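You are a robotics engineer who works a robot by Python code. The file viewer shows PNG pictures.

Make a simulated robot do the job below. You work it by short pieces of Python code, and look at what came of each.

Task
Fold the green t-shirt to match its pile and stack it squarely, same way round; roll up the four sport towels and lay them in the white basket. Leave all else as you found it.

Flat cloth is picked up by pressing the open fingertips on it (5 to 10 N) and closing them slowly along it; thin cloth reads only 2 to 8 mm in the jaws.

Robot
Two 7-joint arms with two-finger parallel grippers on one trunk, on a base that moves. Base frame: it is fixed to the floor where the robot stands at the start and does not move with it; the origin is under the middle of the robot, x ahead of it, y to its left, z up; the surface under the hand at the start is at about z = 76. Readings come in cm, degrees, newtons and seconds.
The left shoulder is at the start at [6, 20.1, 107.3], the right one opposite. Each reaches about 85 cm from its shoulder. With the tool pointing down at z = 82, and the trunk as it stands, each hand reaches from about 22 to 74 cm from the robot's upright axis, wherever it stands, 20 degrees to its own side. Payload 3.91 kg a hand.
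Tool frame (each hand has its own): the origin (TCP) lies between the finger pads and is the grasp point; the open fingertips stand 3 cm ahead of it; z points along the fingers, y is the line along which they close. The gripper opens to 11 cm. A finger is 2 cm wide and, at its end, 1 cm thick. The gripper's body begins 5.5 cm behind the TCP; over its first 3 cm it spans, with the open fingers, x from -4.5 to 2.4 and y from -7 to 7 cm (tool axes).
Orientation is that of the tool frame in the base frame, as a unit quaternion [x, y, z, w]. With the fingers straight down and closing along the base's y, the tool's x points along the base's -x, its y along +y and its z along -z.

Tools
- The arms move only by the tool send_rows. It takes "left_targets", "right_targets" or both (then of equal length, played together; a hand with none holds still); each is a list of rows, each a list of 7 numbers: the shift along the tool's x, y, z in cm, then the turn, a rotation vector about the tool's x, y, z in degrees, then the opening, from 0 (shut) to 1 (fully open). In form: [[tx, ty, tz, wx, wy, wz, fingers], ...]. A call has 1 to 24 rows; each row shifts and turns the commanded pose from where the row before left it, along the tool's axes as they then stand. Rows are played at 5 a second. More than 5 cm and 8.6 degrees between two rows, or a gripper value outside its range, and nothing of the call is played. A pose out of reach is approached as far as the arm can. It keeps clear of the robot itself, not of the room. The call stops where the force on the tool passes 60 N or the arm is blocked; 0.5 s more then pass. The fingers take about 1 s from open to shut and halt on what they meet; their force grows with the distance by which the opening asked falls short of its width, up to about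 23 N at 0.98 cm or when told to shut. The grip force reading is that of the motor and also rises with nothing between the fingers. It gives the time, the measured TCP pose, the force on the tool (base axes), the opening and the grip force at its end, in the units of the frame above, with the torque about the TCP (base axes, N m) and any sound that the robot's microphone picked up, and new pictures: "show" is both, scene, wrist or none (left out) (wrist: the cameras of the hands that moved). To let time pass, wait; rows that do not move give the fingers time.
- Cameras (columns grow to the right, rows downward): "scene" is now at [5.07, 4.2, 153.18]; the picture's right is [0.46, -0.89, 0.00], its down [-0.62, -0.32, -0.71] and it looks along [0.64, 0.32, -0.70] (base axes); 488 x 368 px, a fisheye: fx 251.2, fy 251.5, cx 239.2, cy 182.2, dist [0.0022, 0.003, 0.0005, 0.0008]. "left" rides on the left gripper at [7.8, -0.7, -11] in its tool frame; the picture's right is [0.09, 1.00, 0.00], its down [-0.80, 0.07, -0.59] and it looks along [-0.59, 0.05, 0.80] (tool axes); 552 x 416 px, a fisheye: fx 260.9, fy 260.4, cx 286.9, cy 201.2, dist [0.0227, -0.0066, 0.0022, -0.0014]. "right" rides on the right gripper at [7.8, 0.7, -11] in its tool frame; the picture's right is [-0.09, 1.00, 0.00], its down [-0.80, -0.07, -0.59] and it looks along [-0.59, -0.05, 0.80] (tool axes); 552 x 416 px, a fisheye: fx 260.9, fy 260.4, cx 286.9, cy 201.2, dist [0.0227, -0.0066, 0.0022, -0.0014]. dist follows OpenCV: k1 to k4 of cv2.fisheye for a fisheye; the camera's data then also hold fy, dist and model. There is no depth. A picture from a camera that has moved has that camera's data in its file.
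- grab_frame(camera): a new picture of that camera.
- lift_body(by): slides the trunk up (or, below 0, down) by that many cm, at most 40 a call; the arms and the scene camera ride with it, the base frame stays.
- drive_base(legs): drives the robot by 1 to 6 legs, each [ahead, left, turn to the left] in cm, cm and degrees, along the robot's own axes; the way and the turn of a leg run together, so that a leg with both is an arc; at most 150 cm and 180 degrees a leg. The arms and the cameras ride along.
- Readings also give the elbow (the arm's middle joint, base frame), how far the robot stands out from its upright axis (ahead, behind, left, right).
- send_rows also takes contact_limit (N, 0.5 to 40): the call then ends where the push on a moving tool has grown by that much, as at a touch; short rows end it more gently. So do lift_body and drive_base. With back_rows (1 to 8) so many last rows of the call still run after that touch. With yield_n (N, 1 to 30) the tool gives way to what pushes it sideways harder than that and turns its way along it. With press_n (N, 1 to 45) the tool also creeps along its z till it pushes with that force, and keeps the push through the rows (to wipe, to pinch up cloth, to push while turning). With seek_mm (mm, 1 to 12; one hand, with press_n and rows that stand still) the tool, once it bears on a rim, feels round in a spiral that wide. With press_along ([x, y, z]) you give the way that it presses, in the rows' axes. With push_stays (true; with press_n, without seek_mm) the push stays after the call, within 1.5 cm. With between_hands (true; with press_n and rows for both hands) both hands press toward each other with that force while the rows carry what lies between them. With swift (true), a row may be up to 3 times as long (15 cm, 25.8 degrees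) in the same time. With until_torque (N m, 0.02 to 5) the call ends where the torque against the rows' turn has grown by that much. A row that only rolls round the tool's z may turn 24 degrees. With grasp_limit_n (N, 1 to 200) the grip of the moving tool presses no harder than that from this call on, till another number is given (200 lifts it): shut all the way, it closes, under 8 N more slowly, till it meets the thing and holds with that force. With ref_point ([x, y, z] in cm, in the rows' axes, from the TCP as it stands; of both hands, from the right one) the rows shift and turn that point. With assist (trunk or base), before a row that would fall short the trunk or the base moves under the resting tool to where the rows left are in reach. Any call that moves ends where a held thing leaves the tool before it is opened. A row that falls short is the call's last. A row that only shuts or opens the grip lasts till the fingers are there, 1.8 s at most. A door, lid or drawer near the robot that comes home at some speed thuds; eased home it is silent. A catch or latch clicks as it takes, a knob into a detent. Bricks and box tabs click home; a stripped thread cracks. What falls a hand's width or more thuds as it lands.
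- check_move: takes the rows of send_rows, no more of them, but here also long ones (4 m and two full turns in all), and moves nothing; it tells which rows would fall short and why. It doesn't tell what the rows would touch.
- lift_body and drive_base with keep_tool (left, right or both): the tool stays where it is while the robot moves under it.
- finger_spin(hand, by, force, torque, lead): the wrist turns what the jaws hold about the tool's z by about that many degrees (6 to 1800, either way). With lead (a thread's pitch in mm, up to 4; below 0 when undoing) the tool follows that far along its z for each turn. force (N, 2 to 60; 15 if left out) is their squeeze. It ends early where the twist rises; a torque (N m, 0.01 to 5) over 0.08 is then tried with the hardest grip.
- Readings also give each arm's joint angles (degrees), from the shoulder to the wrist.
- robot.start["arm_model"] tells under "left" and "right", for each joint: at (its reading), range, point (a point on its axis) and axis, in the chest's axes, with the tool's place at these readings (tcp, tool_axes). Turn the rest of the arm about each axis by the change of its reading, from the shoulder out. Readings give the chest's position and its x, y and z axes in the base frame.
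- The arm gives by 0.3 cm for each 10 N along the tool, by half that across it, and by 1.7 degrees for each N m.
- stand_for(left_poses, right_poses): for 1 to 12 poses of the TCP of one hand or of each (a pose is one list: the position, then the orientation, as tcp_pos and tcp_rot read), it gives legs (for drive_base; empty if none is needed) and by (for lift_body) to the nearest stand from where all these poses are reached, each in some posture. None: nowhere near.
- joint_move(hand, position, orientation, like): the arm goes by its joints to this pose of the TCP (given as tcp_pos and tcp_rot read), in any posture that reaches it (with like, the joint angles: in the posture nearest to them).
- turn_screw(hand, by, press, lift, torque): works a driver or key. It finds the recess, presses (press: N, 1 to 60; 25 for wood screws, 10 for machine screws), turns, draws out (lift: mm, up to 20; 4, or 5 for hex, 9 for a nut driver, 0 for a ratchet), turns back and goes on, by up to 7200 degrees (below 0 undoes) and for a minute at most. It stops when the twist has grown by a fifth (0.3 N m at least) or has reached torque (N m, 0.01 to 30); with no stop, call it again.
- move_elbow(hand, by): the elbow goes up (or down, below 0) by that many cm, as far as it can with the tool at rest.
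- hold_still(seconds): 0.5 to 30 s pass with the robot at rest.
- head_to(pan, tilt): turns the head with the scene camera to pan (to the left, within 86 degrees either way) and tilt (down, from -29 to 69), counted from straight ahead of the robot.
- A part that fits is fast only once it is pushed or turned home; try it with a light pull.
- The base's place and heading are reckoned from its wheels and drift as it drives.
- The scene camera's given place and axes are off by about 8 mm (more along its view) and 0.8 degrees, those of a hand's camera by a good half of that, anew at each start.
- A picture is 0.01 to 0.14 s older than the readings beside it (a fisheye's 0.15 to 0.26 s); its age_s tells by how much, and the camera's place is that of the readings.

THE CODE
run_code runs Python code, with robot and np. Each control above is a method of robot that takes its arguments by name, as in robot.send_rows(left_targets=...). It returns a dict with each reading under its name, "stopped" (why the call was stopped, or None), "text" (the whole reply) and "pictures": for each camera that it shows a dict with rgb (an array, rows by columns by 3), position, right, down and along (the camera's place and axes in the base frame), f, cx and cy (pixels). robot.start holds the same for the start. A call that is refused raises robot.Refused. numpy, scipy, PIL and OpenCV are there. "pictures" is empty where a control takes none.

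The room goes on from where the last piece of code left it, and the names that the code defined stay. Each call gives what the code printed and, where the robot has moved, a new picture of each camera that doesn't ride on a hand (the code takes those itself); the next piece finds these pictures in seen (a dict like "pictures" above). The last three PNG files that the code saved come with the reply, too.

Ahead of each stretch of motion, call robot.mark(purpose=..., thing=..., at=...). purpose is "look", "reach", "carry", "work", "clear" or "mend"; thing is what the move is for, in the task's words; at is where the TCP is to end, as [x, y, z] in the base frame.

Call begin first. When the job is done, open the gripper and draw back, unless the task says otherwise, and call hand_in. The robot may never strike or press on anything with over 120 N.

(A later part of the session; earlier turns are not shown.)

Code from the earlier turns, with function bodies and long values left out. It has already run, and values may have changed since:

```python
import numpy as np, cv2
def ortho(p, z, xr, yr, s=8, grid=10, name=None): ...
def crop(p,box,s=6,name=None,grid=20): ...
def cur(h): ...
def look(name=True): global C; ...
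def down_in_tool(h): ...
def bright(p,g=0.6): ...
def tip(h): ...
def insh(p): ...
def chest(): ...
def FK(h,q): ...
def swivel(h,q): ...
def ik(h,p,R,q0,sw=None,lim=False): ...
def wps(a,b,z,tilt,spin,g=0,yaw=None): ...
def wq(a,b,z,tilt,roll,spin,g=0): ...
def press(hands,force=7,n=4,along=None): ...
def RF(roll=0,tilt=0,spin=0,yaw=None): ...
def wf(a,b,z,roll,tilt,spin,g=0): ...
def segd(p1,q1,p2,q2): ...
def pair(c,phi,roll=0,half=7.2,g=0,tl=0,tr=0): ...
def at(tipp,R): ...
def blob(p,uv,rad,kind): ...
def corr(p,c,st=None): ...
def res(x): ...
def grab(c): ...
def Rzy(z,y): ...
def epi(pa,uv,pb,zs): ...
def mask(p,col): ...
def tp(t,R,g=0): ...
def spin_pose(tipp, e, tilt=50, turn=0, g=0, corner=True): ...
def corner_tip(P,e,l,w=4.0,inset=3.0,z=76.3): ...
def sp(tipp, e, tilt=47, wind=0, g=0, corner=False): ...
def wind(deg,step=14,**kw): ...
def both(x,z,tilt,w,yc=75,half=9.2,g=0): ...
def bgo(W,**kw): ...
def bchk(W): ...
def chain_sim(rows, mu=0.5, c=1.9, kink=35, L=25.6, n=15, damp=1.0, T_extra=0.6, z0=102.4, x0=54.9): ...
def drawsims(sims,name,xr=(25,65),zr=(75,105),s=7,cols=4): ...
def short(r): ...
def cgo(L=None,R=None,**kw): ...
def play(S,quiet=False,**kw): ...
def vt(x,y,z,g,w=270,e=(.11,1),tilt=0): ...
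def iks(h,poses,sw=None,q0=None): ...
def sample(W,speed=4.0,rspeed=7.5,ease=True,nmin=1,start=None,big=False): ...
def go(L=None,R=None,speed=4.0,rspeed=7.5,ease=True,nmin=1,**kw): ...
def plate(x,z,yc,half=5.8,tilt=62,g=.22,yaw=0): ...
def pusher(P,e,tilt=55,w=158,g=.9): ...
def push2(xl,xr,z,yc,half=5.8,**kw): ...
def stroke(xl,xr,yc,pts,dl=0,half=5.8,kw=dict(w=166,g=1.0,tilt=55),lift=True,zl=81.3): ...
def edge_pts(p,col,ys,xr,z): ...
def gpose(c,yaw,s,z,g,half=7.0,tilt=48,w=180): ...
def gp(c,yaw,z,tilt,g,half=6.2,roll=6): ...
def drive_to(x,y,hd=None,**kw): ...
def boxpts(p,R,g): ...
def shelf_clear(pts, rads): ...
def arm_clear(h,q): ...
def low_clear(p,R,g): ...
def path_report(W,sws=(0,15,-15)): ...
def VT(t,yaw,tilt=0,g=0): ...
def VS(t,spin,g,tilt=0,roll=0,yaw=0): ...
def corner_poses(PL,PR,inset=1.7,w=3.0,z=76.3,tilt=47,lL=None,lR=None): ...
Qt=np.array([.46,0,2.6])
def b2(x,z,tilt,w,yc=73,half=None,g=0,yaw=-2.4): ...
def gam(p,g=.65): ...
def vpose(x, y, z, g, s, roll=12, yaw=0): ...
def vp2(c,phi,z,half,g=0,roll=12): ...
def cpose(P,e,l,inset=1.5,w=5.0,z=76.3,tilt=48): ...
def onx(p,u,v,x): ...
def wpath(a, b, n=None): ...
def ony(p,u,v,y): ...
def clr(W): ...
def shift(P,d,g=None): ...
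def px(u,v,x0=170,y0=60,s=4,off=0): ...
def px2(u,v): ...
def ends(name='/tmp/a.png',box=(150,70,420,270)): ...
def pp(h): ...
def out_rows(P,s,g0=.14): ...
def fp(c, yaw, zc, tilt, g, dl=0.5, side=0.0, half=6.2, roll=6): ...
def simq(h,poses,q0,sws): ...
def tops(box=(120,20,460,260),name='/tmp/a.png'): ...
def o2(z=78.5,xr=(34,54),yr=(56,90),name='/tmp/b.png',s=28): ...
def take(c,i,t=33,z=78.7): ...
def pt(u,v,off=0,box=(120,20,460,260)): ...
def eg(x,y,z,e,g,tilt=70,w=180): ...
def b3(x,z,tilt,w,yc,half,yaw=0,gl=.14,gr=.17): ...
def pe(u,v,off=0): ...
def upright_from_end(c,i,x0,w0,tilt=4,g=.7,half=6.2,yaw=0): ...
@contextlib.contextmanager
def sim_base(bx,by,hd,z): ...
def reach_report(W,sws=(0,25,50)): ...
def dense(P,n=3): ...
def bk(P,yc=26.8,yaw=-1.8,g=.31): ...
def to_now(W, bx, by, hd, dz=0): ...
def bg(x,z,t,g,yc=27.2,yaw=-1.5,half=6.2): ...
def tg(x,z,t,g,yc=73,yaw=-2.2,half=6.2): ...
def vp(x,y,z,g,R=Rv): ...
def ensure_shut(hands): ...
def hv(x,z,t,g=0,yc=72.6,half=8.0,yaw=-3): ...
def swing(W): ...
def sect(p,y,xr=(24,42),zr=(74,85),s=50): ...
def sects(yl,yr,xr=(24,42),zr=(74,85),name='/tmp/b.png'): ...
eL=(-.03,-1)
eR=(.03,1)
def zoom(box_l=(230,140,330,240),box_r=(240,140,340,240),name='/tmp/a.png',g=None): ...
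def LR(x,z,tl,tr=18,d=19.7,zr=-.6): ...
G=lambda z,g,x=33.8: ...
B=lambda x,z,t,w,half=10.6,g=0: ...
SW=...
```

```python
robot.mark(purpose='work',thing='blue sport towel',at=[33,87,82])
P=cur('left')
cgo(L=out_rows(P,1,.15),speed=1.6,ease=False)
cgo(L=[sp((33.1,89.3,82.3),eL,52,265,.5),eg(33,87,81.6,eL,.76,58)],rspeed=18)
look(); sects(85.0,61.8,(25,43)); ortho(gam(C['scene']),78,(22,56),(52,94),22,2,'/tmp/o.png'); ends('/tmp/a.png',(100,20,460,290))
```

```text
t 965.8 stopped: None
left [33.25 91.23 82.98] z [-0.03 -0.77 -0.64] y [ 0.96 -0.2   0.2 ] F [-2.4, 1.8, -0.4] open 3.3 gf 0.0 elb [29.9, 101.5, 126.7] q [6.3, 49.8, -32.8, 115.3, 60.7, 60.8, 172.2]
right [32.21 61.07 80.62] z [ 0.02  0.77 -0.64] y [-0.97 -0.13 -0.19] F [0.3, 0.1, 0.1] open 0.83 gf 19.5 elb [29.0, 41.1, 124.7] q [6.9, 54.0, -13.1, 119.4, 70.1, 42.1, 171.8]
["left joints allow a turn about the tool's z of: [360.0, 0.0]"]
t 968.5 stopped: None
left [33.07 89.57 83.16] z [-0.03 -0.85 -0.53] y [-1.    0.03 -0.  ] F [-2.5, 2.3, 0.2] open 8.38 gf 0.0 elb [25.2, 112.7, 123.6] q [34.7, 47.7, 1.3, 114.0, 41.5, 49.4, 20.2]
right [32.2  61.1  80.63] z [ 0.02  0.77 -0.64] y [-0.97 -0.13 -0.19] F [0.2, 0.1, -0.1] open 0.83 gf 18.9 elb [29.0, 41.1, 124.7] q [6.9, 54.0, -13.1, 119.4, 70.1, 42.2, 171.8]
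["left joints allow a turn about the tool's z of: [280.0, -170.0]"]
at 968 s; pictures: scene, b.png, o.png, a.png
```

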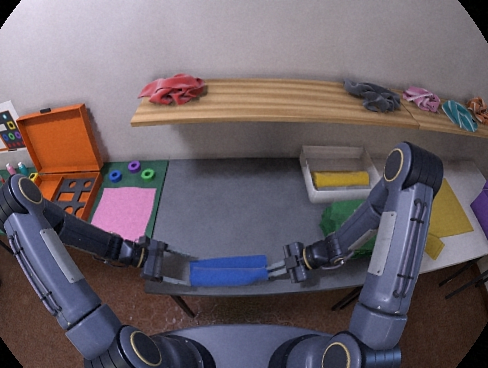

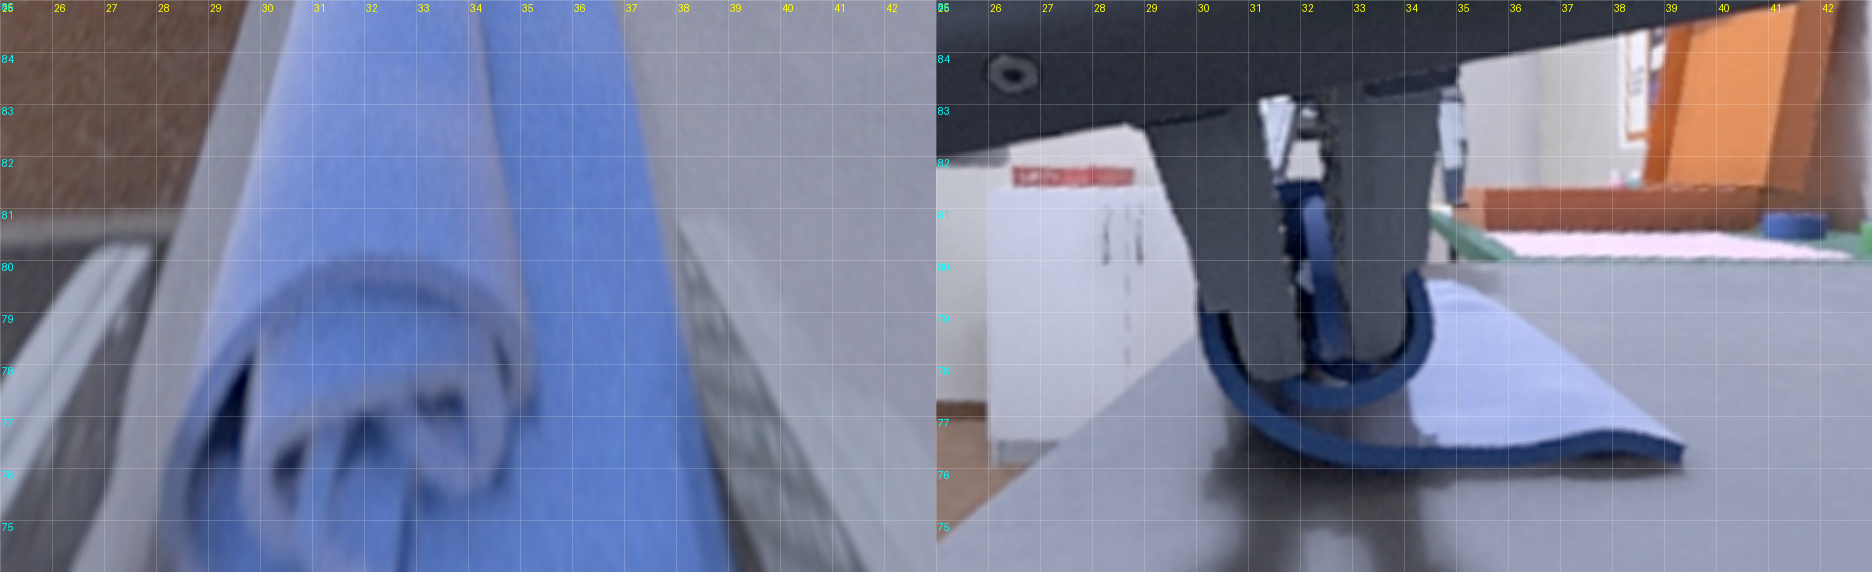

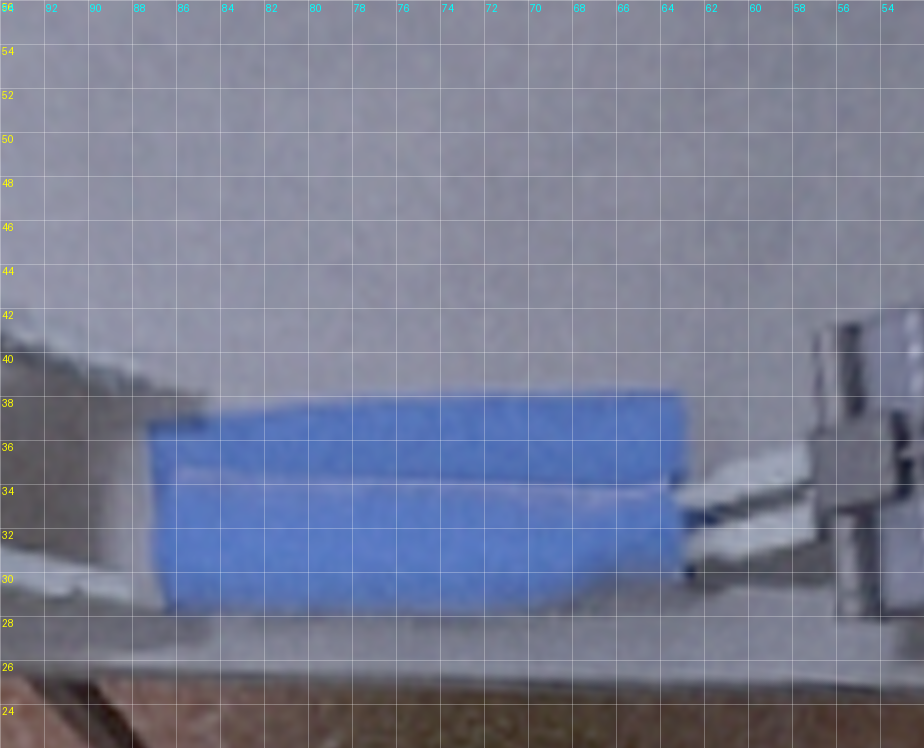

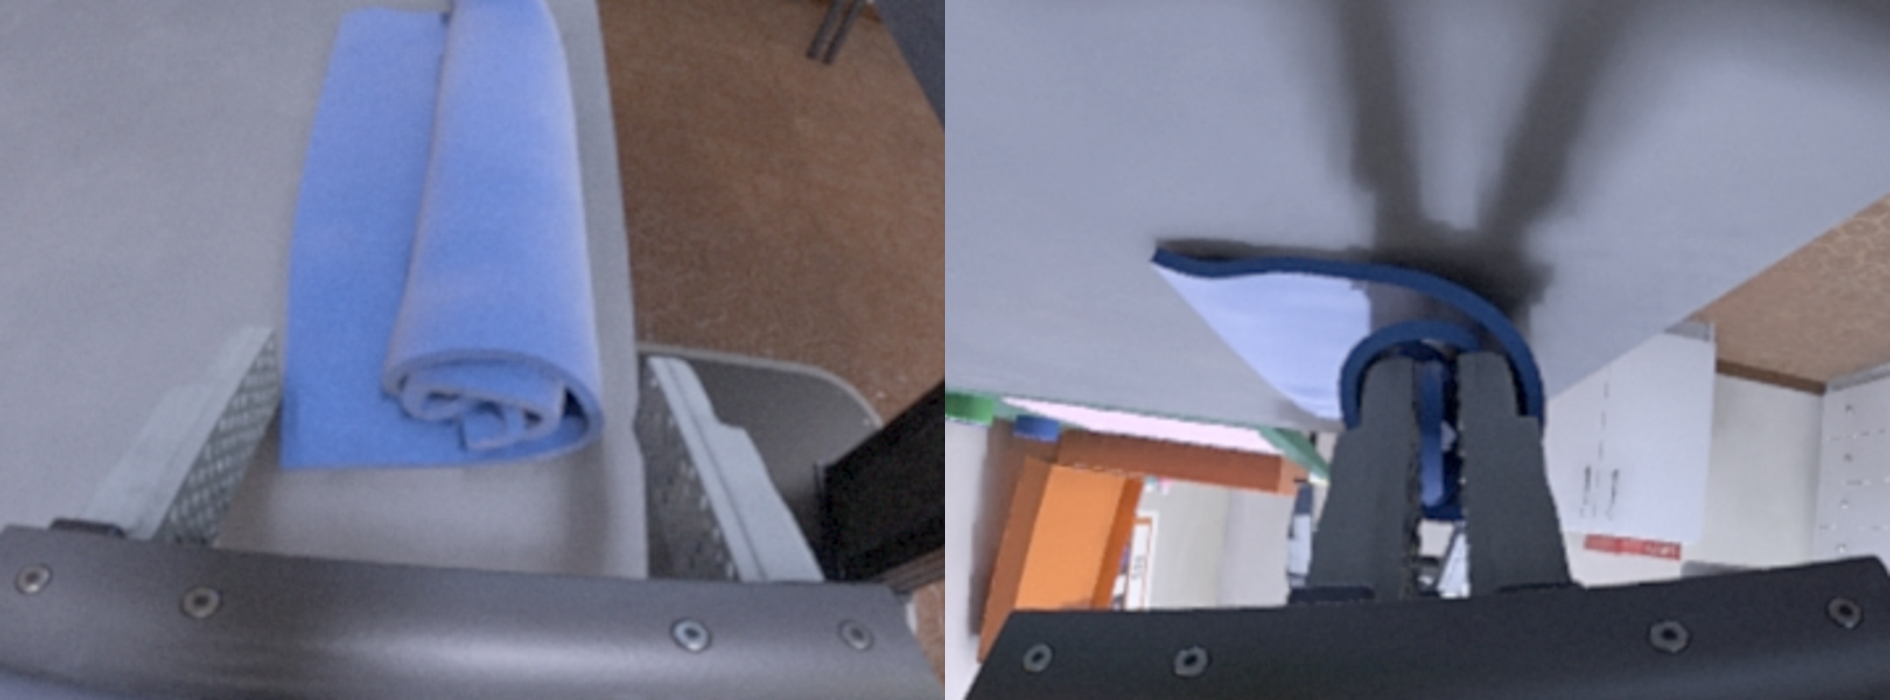

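```python
cgo(L=[eg(32.2,85.3,80,eL,.73,58),eg(31.95,84.2,78.1,eL,.72,58)],speed=1.6)
play({'left':[eg(31.95+dx,84.2,z,eL,g,58) for g,z,dx in ((.6,78.15,.05),(.48,78.3,.1),(.37,78.5,.15),(.26,78.7,.2),(.17,78.85,.25),(.16,78.9,.25),(.16,78.9,.25))]})
look(); ends('/tmp/a.png',(100,20,460,290))
```

```text
t 969.8 stopped: None
left [32.04 86.72 79.69] z [-0.03 -0.85 -0.53] y [-1.    0.03  0.01] F [-2.5, 2.1, -0.1] open 7.97 gf 0.0 elb [27.2, 113.1, 120.1] q [35.2, 54.7, 3.5, 114.9, 45.0, 42.2, 15.7]
right [32.2  61.09 80.63] z [ 0.02  0.77 -0.64] y [-0.97 -0.13 -0.19] F [0.3, 0.1, 0.0] open 0.83 gf 19.5 elb [29.0, 41.1, 124.7] q [6.9, 54.0, -13.1, 119.4, 70.1, 42.1, 171.8]
["left joints allow a turn about the tool's z of: [280.0, -170.0]"]
t 971.7 stopped: None
left [32.3  86.8  80.43] z [-0.02 -0.85 -0.53] y [-1.    0.03 -0.  ] F [-2.4, 1.9, -0.1] open 2.02 gf 3.3 elb [26.9, 113.0, 120.8] q [35.1, 53.4, 3.8, 115.4, 45.2, 42.6, 16.0]
right [32.2  61.09 80.63] z [ 0.02  0.77 -0.64] y [-0.97 -0.13 -0.19] F [0.4, 0.2, -0.1] open 0.83 gf 19.2 elb [29.0, 41.1, 124.7] q [6.9, 54.0, -13.1, 119.4, 70.1, 42.2, 171.8]
["left joints allow a turn about the tool's z of: [280.0, -170.0]"]
at 972 s; pictures: scene, a.png
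```

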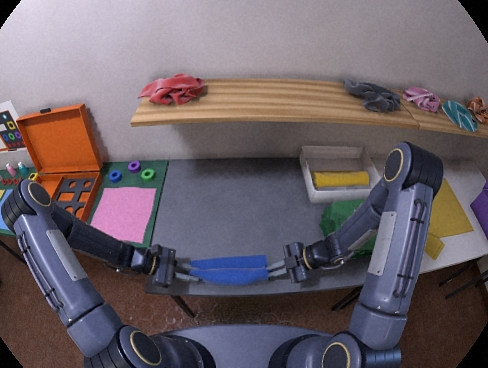

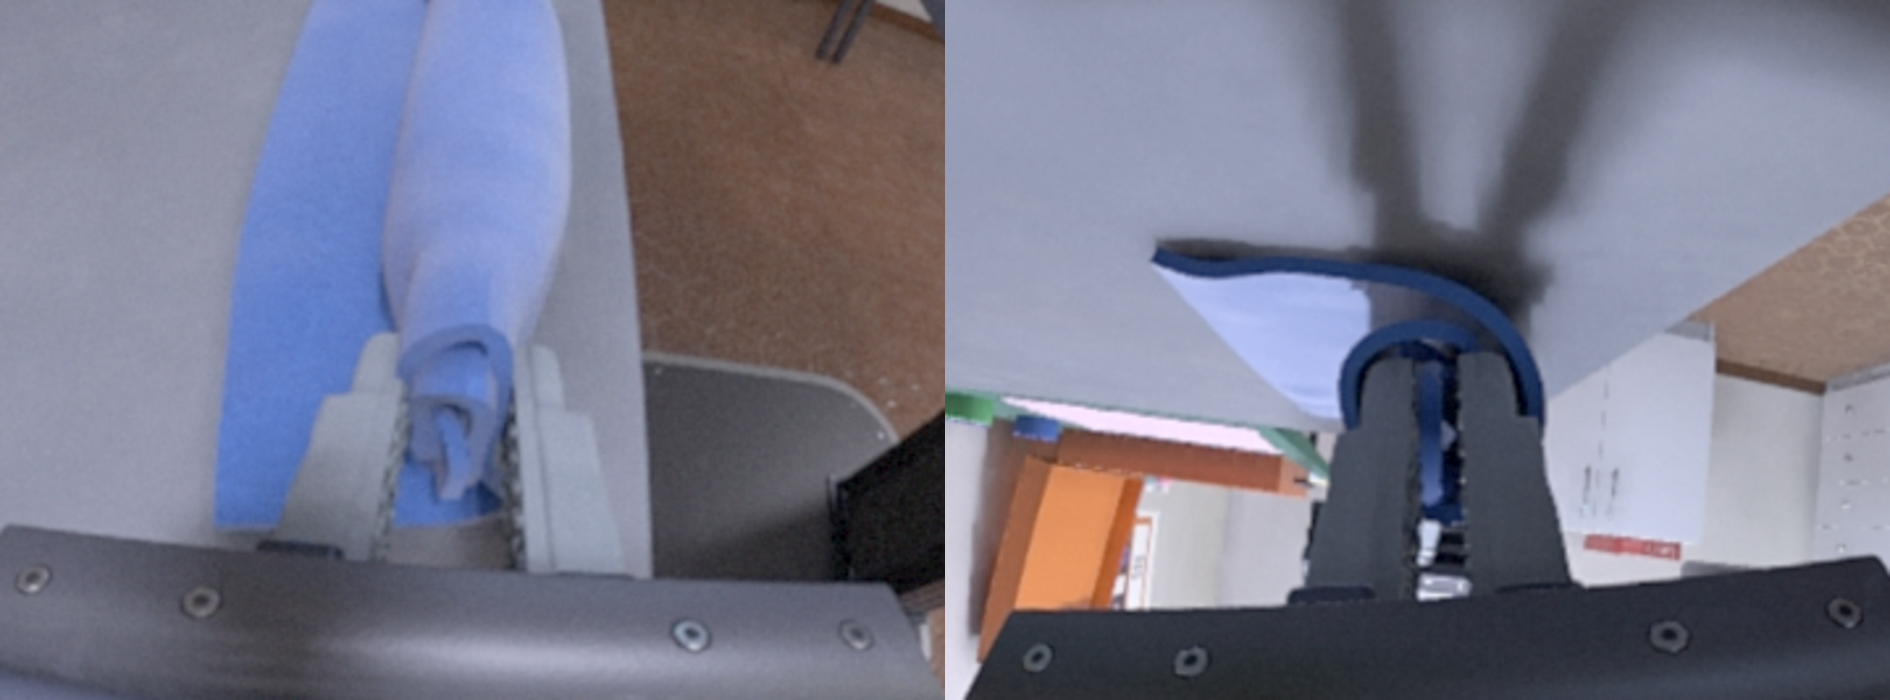

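```python
robot.mark(purpose='work',thing='blue sport towel',at=[32,59,82])
P=cur('right')
cgo(R=out_rows(P,-1,.14),speed=1.6,ease=False)
cgo(R=[sp((32.1,57.7,82.4),eR,52,265,.5),eg(32,60.4,81.6,eR,.76,57)],rspeed=18)
look(); ortho(gam(C['scene']),78,(22,56),(52,94),22,2,'/tmp/o.png'); ends('/tmp/a.png',(100,20,460,290)); o2(78.5,(24,44),(56,92))
```

```text
t 973.9 stopped: None
left [32.29 86.8  80.47] z [-0.02 -0.85 -0.53] y [-1.    0.03 -0.  ] F [-2.5, 2.1, -0.2] open 1.89 gf 5.5 elb [26.9, 113.0, 120.8] q [35.1, 53.4, 3.8, 115.3, 45.2, 42.6, 16.1]
right [32.   55.45 82.88] z [ 0.02  0.77 -0.64] y [-0.97 -0.13 -0.19] F [0.5, -0.1, -0.1] open 3.33 gf 0.1 elb [28.2, 43.2, 127.0] q [1.4, 51.0, -29.7, 118.1, 66.0, 56.6, 172.3]
["right joints allow a turn about the tool's z of: [0.0, -360.0]"]
t 976.7 stopped: None
left [32.29 86.79 80.47] z [-0.02 -0.85 -0.53] y [-1.    0.03 -0.  ] F [-2.6, 2.1, -0.1] open 1.89 gf 4.4 elb [26.9, 113.0, 120.8] q [35.1, 53.4, 3.8, 115.3, 45.2, 42.6, 16.1]
right [31.93 57.89 83.17] z [ 0.03  0.84 -0.54] y [ 1.   -0.03  0.  ] F [0.2, 0.2, -0.1] open 8.42 gf 0.0 elb [24.3, 32.3, 123.6] q [28.1, 49.7, 2.8, 117.7, 49.1, 42.6, 18.0]
["right joints allow a turn about the tool's z of: [170.0, -290.0]"]
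at 977 s; pictures: scene, o.png, a.png, b.png
```

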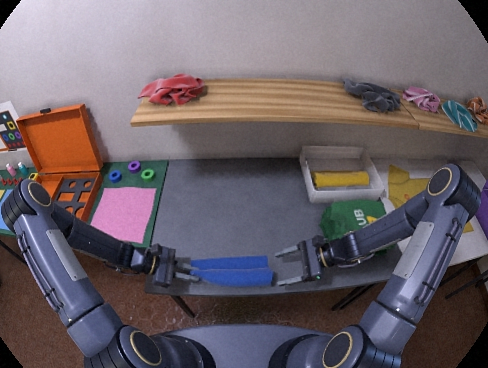

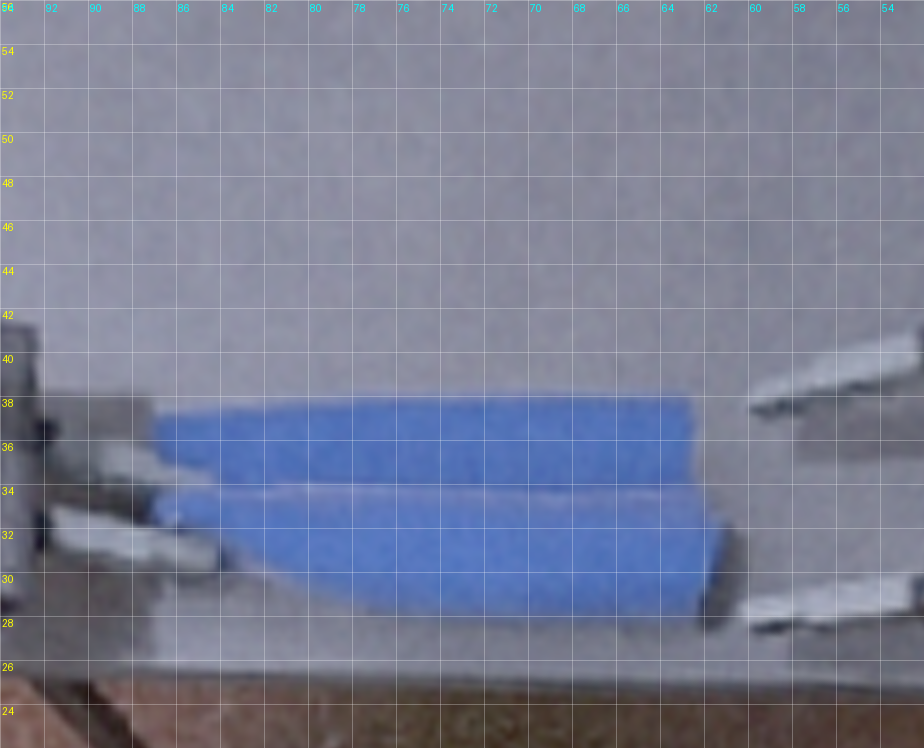

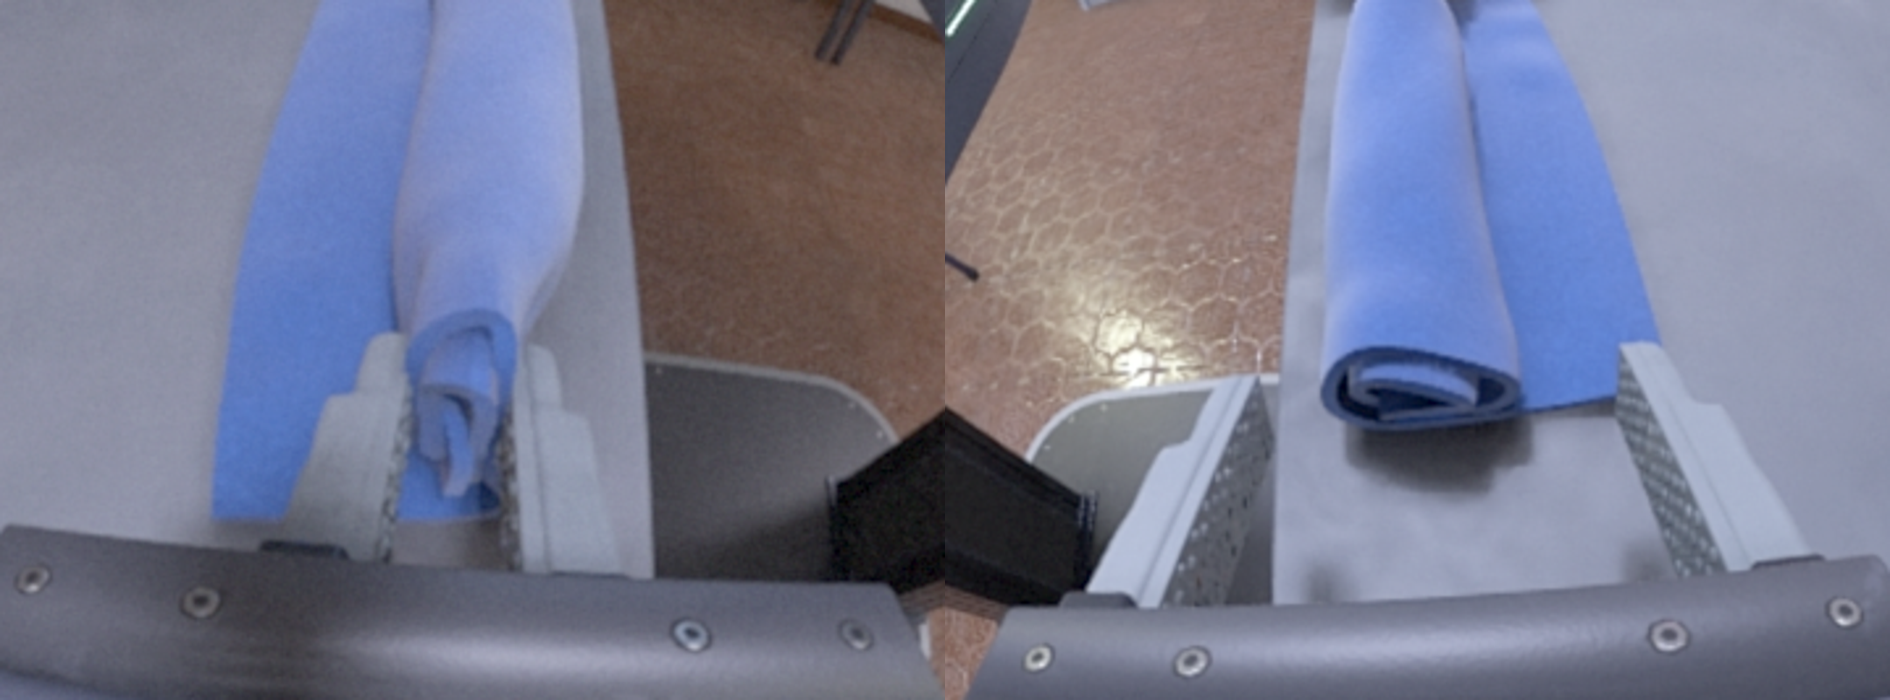

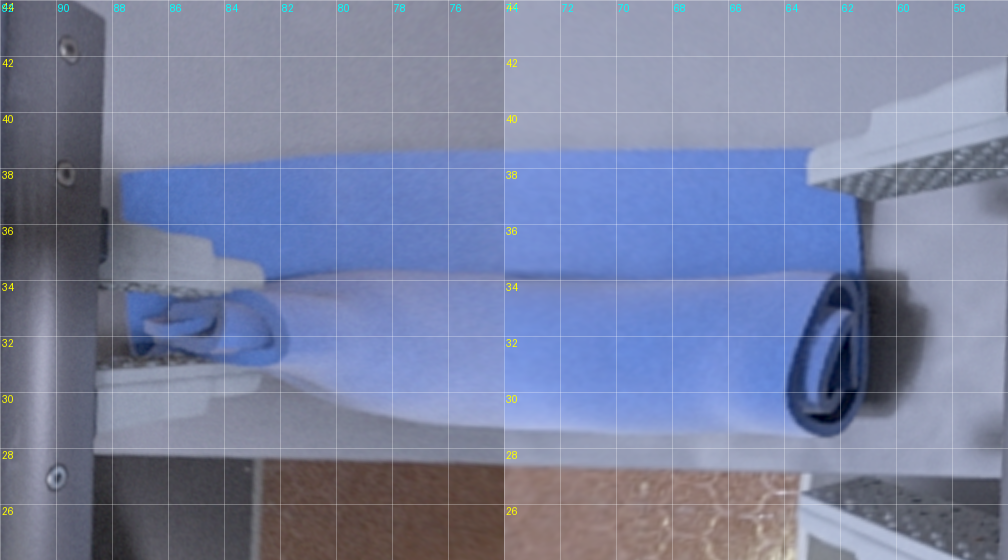

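```python
cgo(R=[eg(31.5,62.6,80.2,eR,.68,57),eg(31.4,64.2,78.1,eR,.67,57)],speed=1.8)
play({'right':[eg(31.4+dx,64.2,z,eR,g,57) for g,z,dx in ((.56,78.15,.05),(.45,78.3,.15),(.35,78.5,.25),(.25,78.7,.35),(.16,78.85,.45),(.15,78.9,.45),(.15,78.9,.45))]})
look(); ends('/tmp/a.png',(100,20,460,290))
for h in ('left','right'):
    p,R,g=cur(h); print(h,p+R.apply(Qt))
```

```text
t 978.1 stopped: None
left [32.29 86.79 80.48] z [-0.02 -0.85 -0.53] y [-1.    0.03 -0.  ] F [-2.5, 2.1, -0.1] open 1.89 gf 4.4 elb [26.9, 113.0, 120.8] q [35.1, 53.4, 3.8, 115.3, 45.2, 42.6, 16.0]
right [31.27 61.67 79.75] z [ 0.03  0.84 -0.55] y [ 1.   -0.03  0.  ] F [0.3, 0.0, 0.0] open 7.42 gf 0.1 elb [26.6, 32.1, 119.4] q [28.6, 57.9, 7.2, 118.2, 55.0, 33.6, 11.6]
["right joints allow a turn about the tool's z of: [170.0, -290.0]"]
t 979.8 stopped: None
left [32.29 86.79 80.47] z [-0.02 -0.85 -0.53] y [-1.    0.03 -0.  ] F [-2.5, 2.0, -0.1] open 1.89 gf 4.7 elb [26.9, 113.0, 120.8] q [35.1, 53.4, 3.8, 115.3, 45.2, 42.6, 16.1]
right [31.79 61.72 80.59] z [ 0.02  0.84 -0.55] y [ 1.   -0.03 -0.  ] F [0.0, 0.1, 0.2] open 1.95 gf 4.9 elb [26.6, 32.6, 120.3] q [27.2, 56.4, 6.9, 118.0, 54.5, 34.7, 13.9]
["right joints allow a turn about the tool's z of: [170.0, -290.0]"]
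left [32.23 84.34 79.48]
right [31.86 64.15 79.56]
at 980 s; pictures: scene, a.png
```

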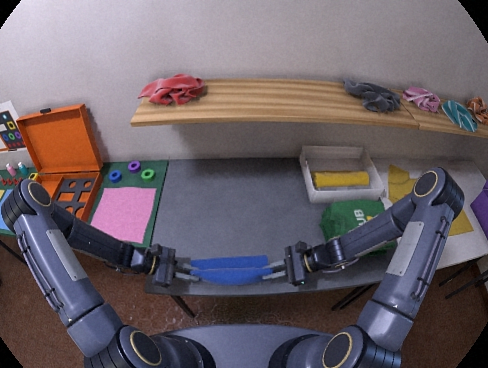

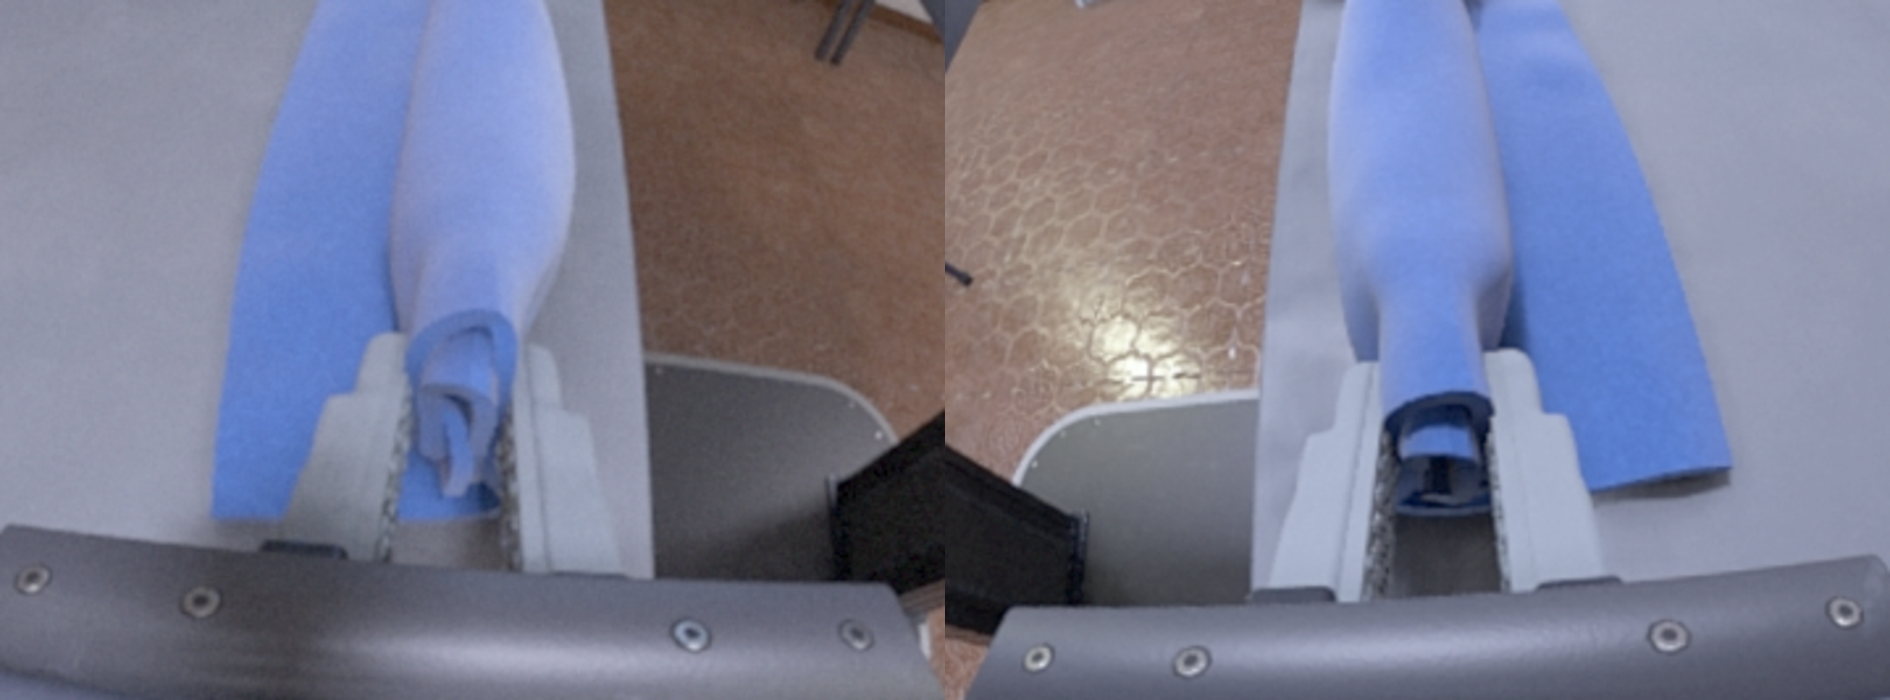

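```python
robot.mark(purpose='work',thing='blue sport towel',at=[38,86,81])
W=[b3(x,z,t,w,74.25,10.1,-.8,.15,.15) for x,z,t,w in ((33.9,79.7,57,222),(35.8,79.8,56,265),(37.0,79.6,55,293),(38.2,79.3,53,322))]
clr(W); print([low_clear(*w[1]) for w in W])
bgo(W,rspeed=8)
look(); sects(85.5,62.5,(30,48)); ortho(gam(C['scene']),78,(22,56),(52,94),22,2,'/tmp/o.png')
```

```text
[77.1, 77.1] [27.2, 26.3]
[78.2, 78.2] [26.2, 25.4]
[78.3, 78.3] [28.5, 27.7]
[78.8, 78.8] [28.6, 28.0]
[(99, 99, np.float64(42.3)), (99, 99, np.float64(45.5)), (99, 99, np.float64(46.8)), (99, 99, np.float64(46.1))]
t 984.0 stopped: None
left [38.1  86.15 81.17] z [-0.01 -0.8  -0.6 ] y [ 0.78 -0.38  0.49] F [-2.7, 1.0, -0.1] open 1.86 gf 3.7 elb [31.8, 101.0, 124.2] q [7.0, 55.2, -22.2, 108.2, 64.4, 56.5, 155.8]
right [37.76 62.28 81.13] z [ 0.02  0.8  -0.6 ] y [-0.79 -0.36 -0.49] F [0.4, 1.0, -0.2] open 1.82 gf 3.2 elb [30.6, 44.7, 124.1] q [0.2, 57.9, -17.9, 108.5, 69.3, 51.5, 157.2]
["left joints allow a turn about the tool's z of: [360.0, -20.0]", "right joints allow a turn about the tool's z of: [20.0, -360.0]"]
at 984 s; pictures: scene, b.png, o.png
```

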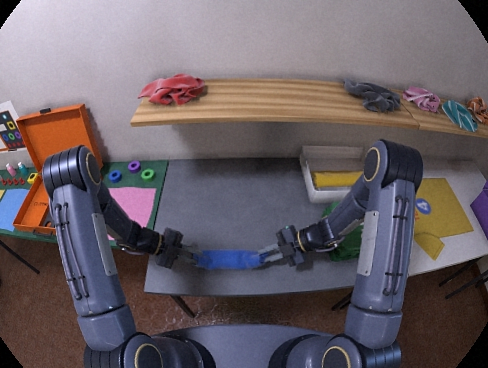

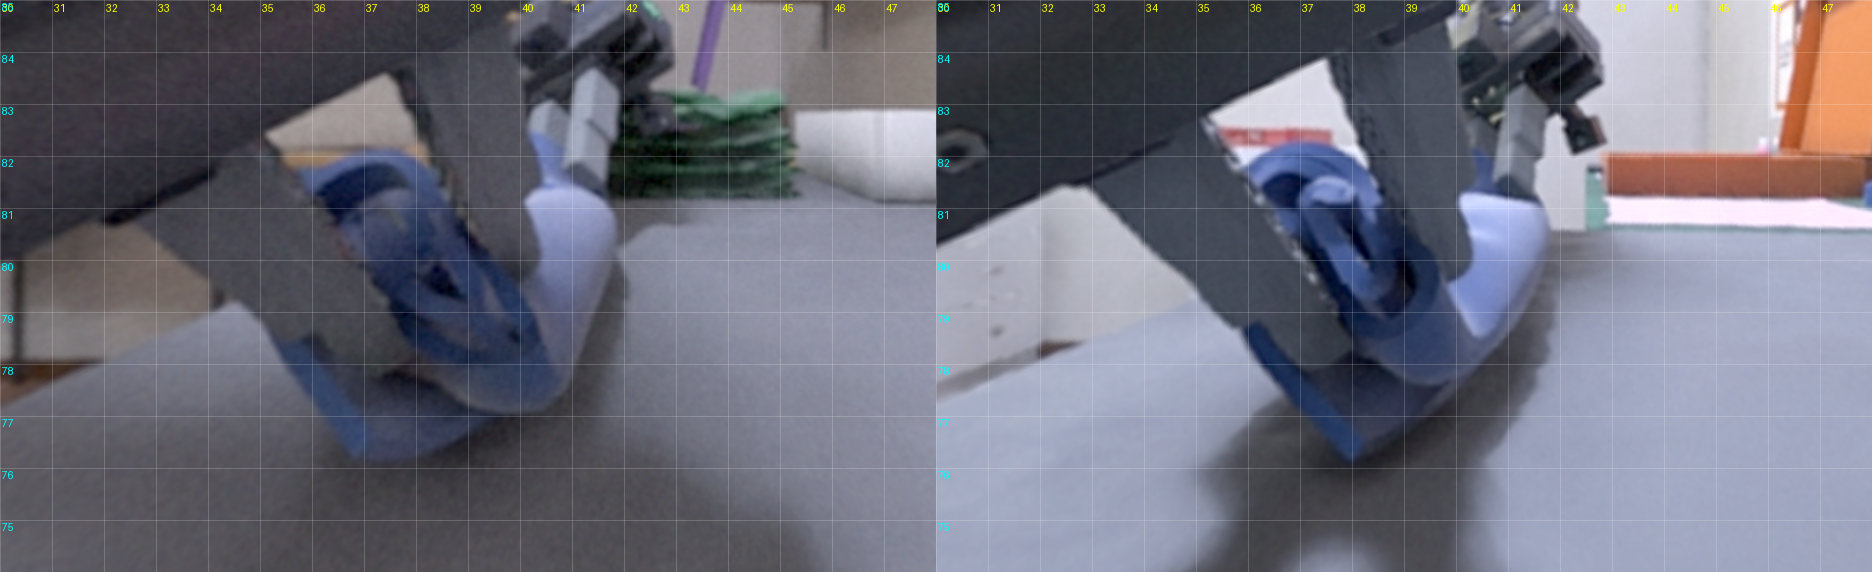

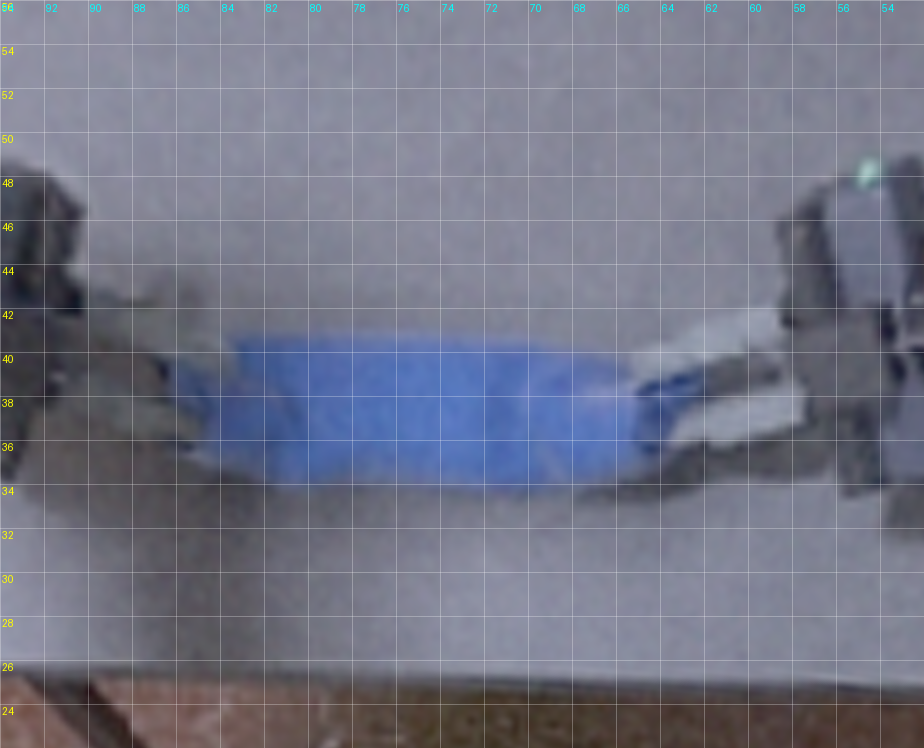

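```python
robot.mark(purpose='reach',thing='blue sport towel',at=[37.7,81,86])
def out2(P,s,g0=.3): return [shift(P,(0,0,0),.22),shift(P,(0,0,-.1),g0),shift(P,(0,s*.9,-.1),g0),shift(P,(0,s*2.2,.1),g0),shift(P,(0,s*3.6,.5),g0),shift(P,(0,s*5,1.3),.33),shift(P,(0,s*5.8,2.4),.38)]
c=np.array([37.7,74.4])
P=cur('left'); cgo(L=out2(P,1),speed=1.6,ease=False)
cgo(L=upright_from_end(c,0,37.7,322,g=.76),rspeed=20)
look(); ortho(gam(C['scene']),78,(22,56),(52,94),22,2,'/tmp/o.png'); ends('/tmp/a.png',(100,20,460,290)); ortho(gam(C['left']),78.5,(28,48),(68,92),35,2,'/tmp/b.png')
```

```text
t 985.6 stopped: None
left [38.11 92.05 83.55] z [-0.01 -0.8  -0.6 ] y [ 0.78 -0.38  0.49] F [-2.3, 1.9, -0.1] open 4.16 gf 0.1 elb [30.0, 103.1, 125.7] q [10.4, 50.8, -27.2, 105.3, 56.7, 64.3, 158.5]
right [37.72 62.27 81.11] z [ 0.02  0.8  -0.6 ] y [-0.79 -0.36 -0.49] F [0.4, 0.1, 0.0] open 1.82 gf 3.0 elb [30.6, 44.7, 124.1] q [0.3, 57.9, -17.8, 108.6, 69.4, 51.5, 157.1]
["left joints allow a turn about the tool's z of: [360.0, -20.0]"]
t 989.7 stopped: None
left [37.12 80.91 86.9 ] z [ 0.07 -0.1  -0.99] y [ 1.   -0.    0.07] F [0.5, 1.1, -0.4] open 8.26 gf 0.1 elb [25.5, 98.6, 132.5] q [-5.4, 39.3, 9.8, 119.4, -48.1, 29.0, -31.8]
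right [37.71 62.24 81.12] z [ 0.02  0.8  -0.6 ] y [-0.79 -0.36 -0.49] F [0.4, -0.1, -0.1] open 1.82 gf 2.6 elb [30.6, 44.7, 124.1] q [0.3, 57.9, -17.8, 108.6, 69.4, 51.5, 157.1]
["left joints allow a turn about the tool's z of: [160.0, -300.0]"]
at 990 s; pictures: scene, o.png, a.png, b.png
```

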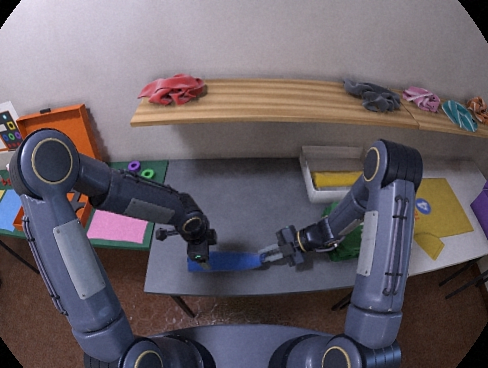

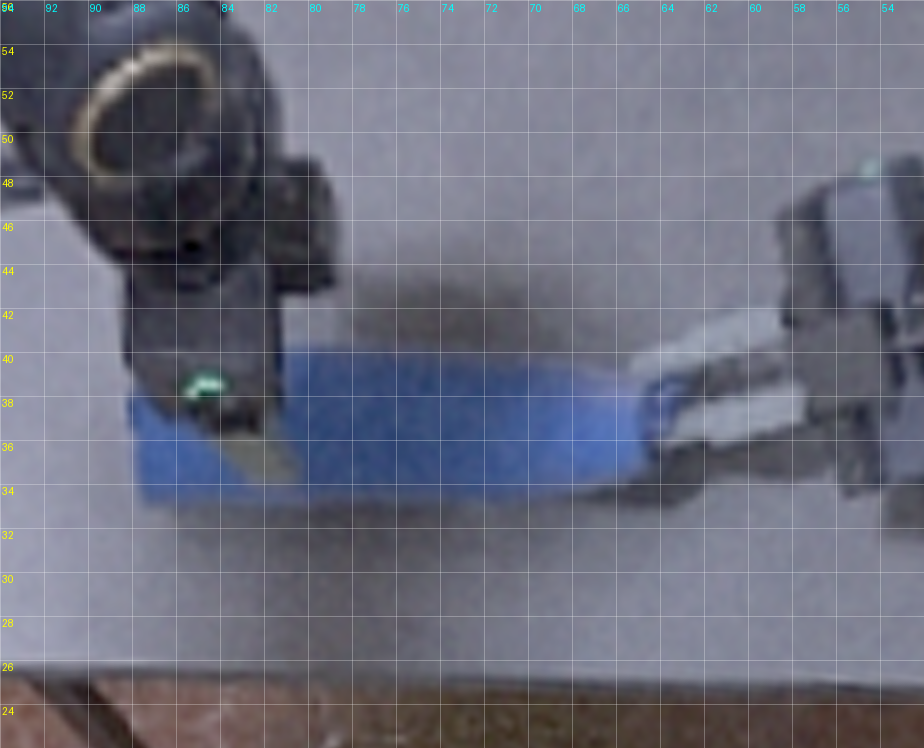

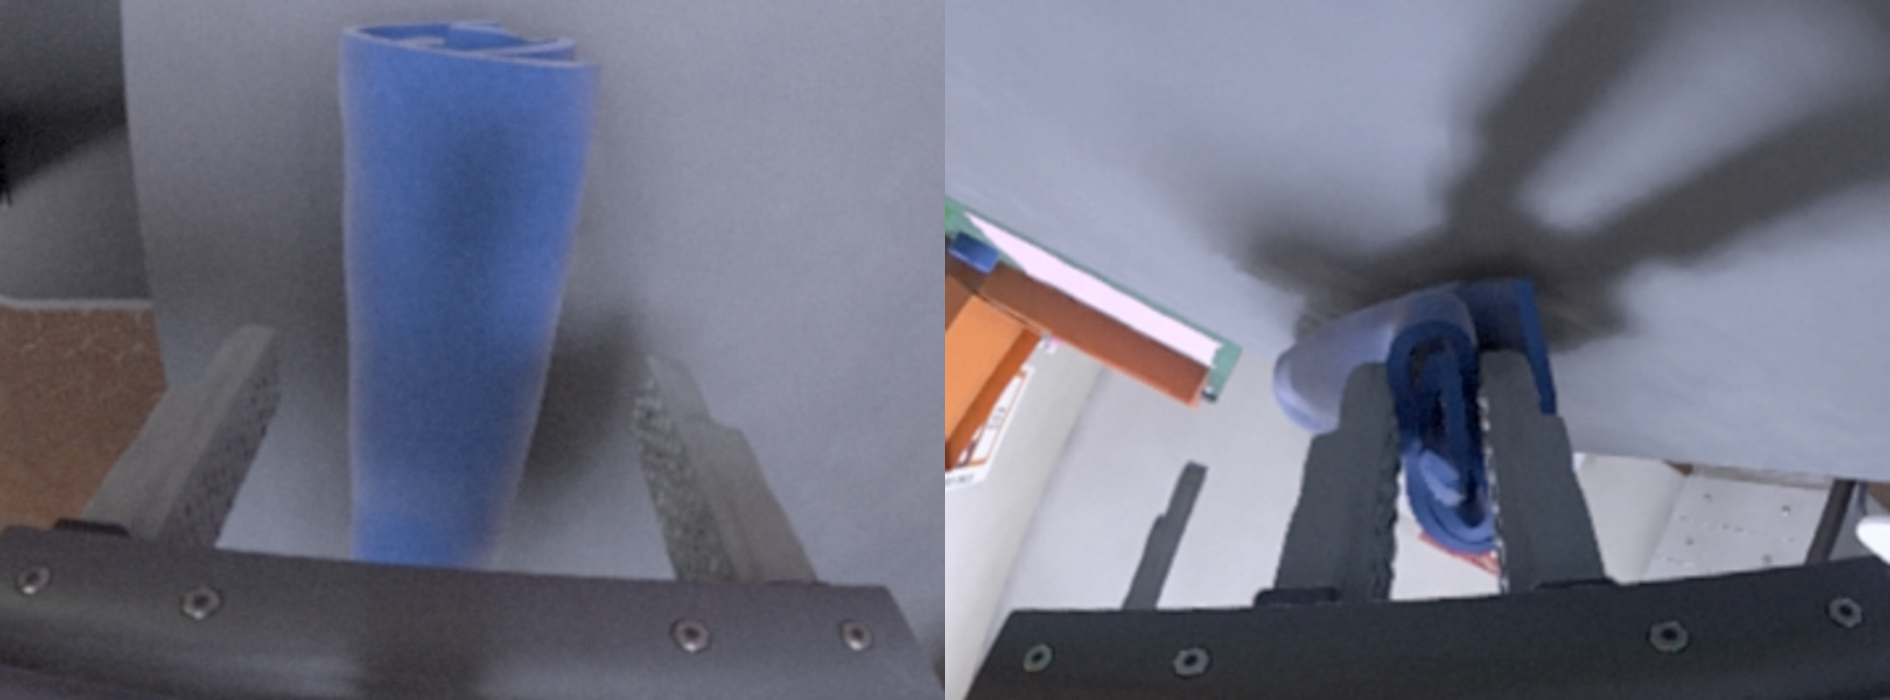

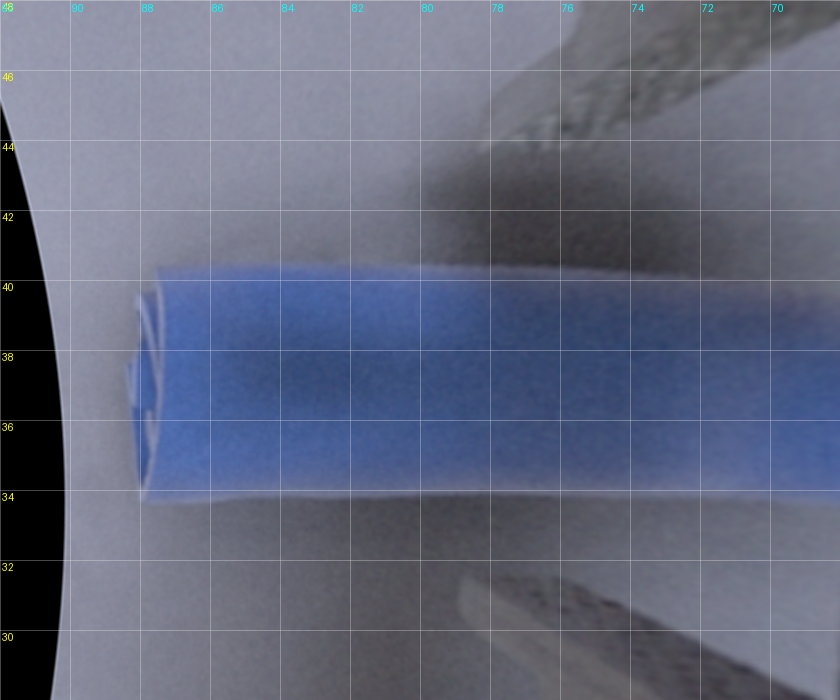

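```python
c=np.array([37.1,75.2])
cgo(L=[fp(c,0,78.7,4,.72,dl=-2.5)[0],fp(c,0,78.7,4,.7,dl=1.6)[0]],speed=2.5)
play({'left':[fp(c,0,78.7,4,g,dl=1.6)[0] for g in (.58,.47,.38,.31,.31)]})
robot.mark(purpose='reach',thing='blue sport towel',at=[37.1,69,86])
P=cur('right'); cgo(R=out2(P,-1),speed=1.6,ease=False)
cgo(R=upright_from_end(c,1,37.3,322,g=.76),rspeed=20)
look(); ends('/tmp/a.png',(100,20,460,290)); o2(78.5,(28,48),(58,92))
```

```text
t 990.9 stopped: None
left [36.92 81.65 79.97] z [ 0.07 -0.1  -0.99] y [1.   0.   0.07] F [0.5, 0.8, -0.4] open 7.74 gf 0.1 elb [29.6, 95.0, 129.01] q [-9.0, 50.1, -1.0, 118.5, -57.3, 16.7, -24.4]
right [37.72 62.24 81.11] z [ 0.02  0.8  -0.6 ] y [-0.79 -0.36 -0.49] F [0.2, 0.2, 0.0] open 1.82 gf 3.1 elb [30.6, 44.7, 124.1] q [0.3, 57.9, -17.8, 108.6, 69.4, 51.5, 157.1]
["left joints allow a turn about the tool's z of: [160.0, -310.0]"]
t 992.9 stopped: None
left [37.07 81.67 80.15] z [ 0.07 -0.1  -0.99] y [1.   0.   0.07] F [0.3, 0.5, 1.6] open 3.46 gf 1.6 elb [29.5, 95.2, 129.0] q [-8.6, 49.8, -0.5, 118.3, -57.0, 17.1, -24.8]
right [37.71 62.23 81.11] z [ 0.02  0.8  -0.6 ] y [-0.79 -0.36 -0.49] F [0.1, 0.3, 0.0] open 1.82 gf 2.4 elb [30.6, 44.7, 124.0] q [0.3, 57.9, -17.8, 108.6, 69.4, 51.5, 157.1]
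["left joints allow a turn about the tool's z of: [160.0, -310.0]"]
t 995.0 stopped: None
left [37.07 81.66 80.14] z [ 0.07 -0.1  -0.99] y [1.   0.   0.07] F [0.1, 0.4, 1.2] open 3.46 gf 1.7 elb [29.5, 95.2, 129.0] q [-8.6, 49.9, -0.6, 118.4, -57.0, 17.1, -24.8]
right [37.84 56.49 83.62] z [ 0.02  0.8  -0.6 ] y [-0.79 -0.36 -0.49] F [0.3, 0.0, -0.1] open 4.22 gf 0.1 elb [28.7, 42.6, 126.0] q [3.2, 52.7, -23.2, 107.1, 61.3, 58.7, 160.6]
["right joints allow a turn about the tool's z of: [10.0, -360.0]"]
t 999.1 stopped: None
left [37.07 81.7  80.14] z [ 0.07 -0.11 -0.99] y [1.   0.   0.07] F [0.4, 0.7, 1.1] open 3.46 gf 1.1 elb [29.5, 95.2, 129.0] q [-8.5, 49.7, -0.4, 118.3, -56.9, 17.2, -25.0]
right [36.54 68.62 86.83] z [ 0.07  0.11 -0.99] y [-1.   -0.   -0.07] F [0.6, 0.0, 0.6] open 8.22 gf 0.1 elb [25.0, 50.4, 132.1] q [-18.9, 45.4, 7.1, 113.6, -41.2, 29.8, -31.8]
["right joints allow a turn about the tool's z of: [290.0, -160.0]"]
at 999 s; pictures: scene, a.png, b.png
```

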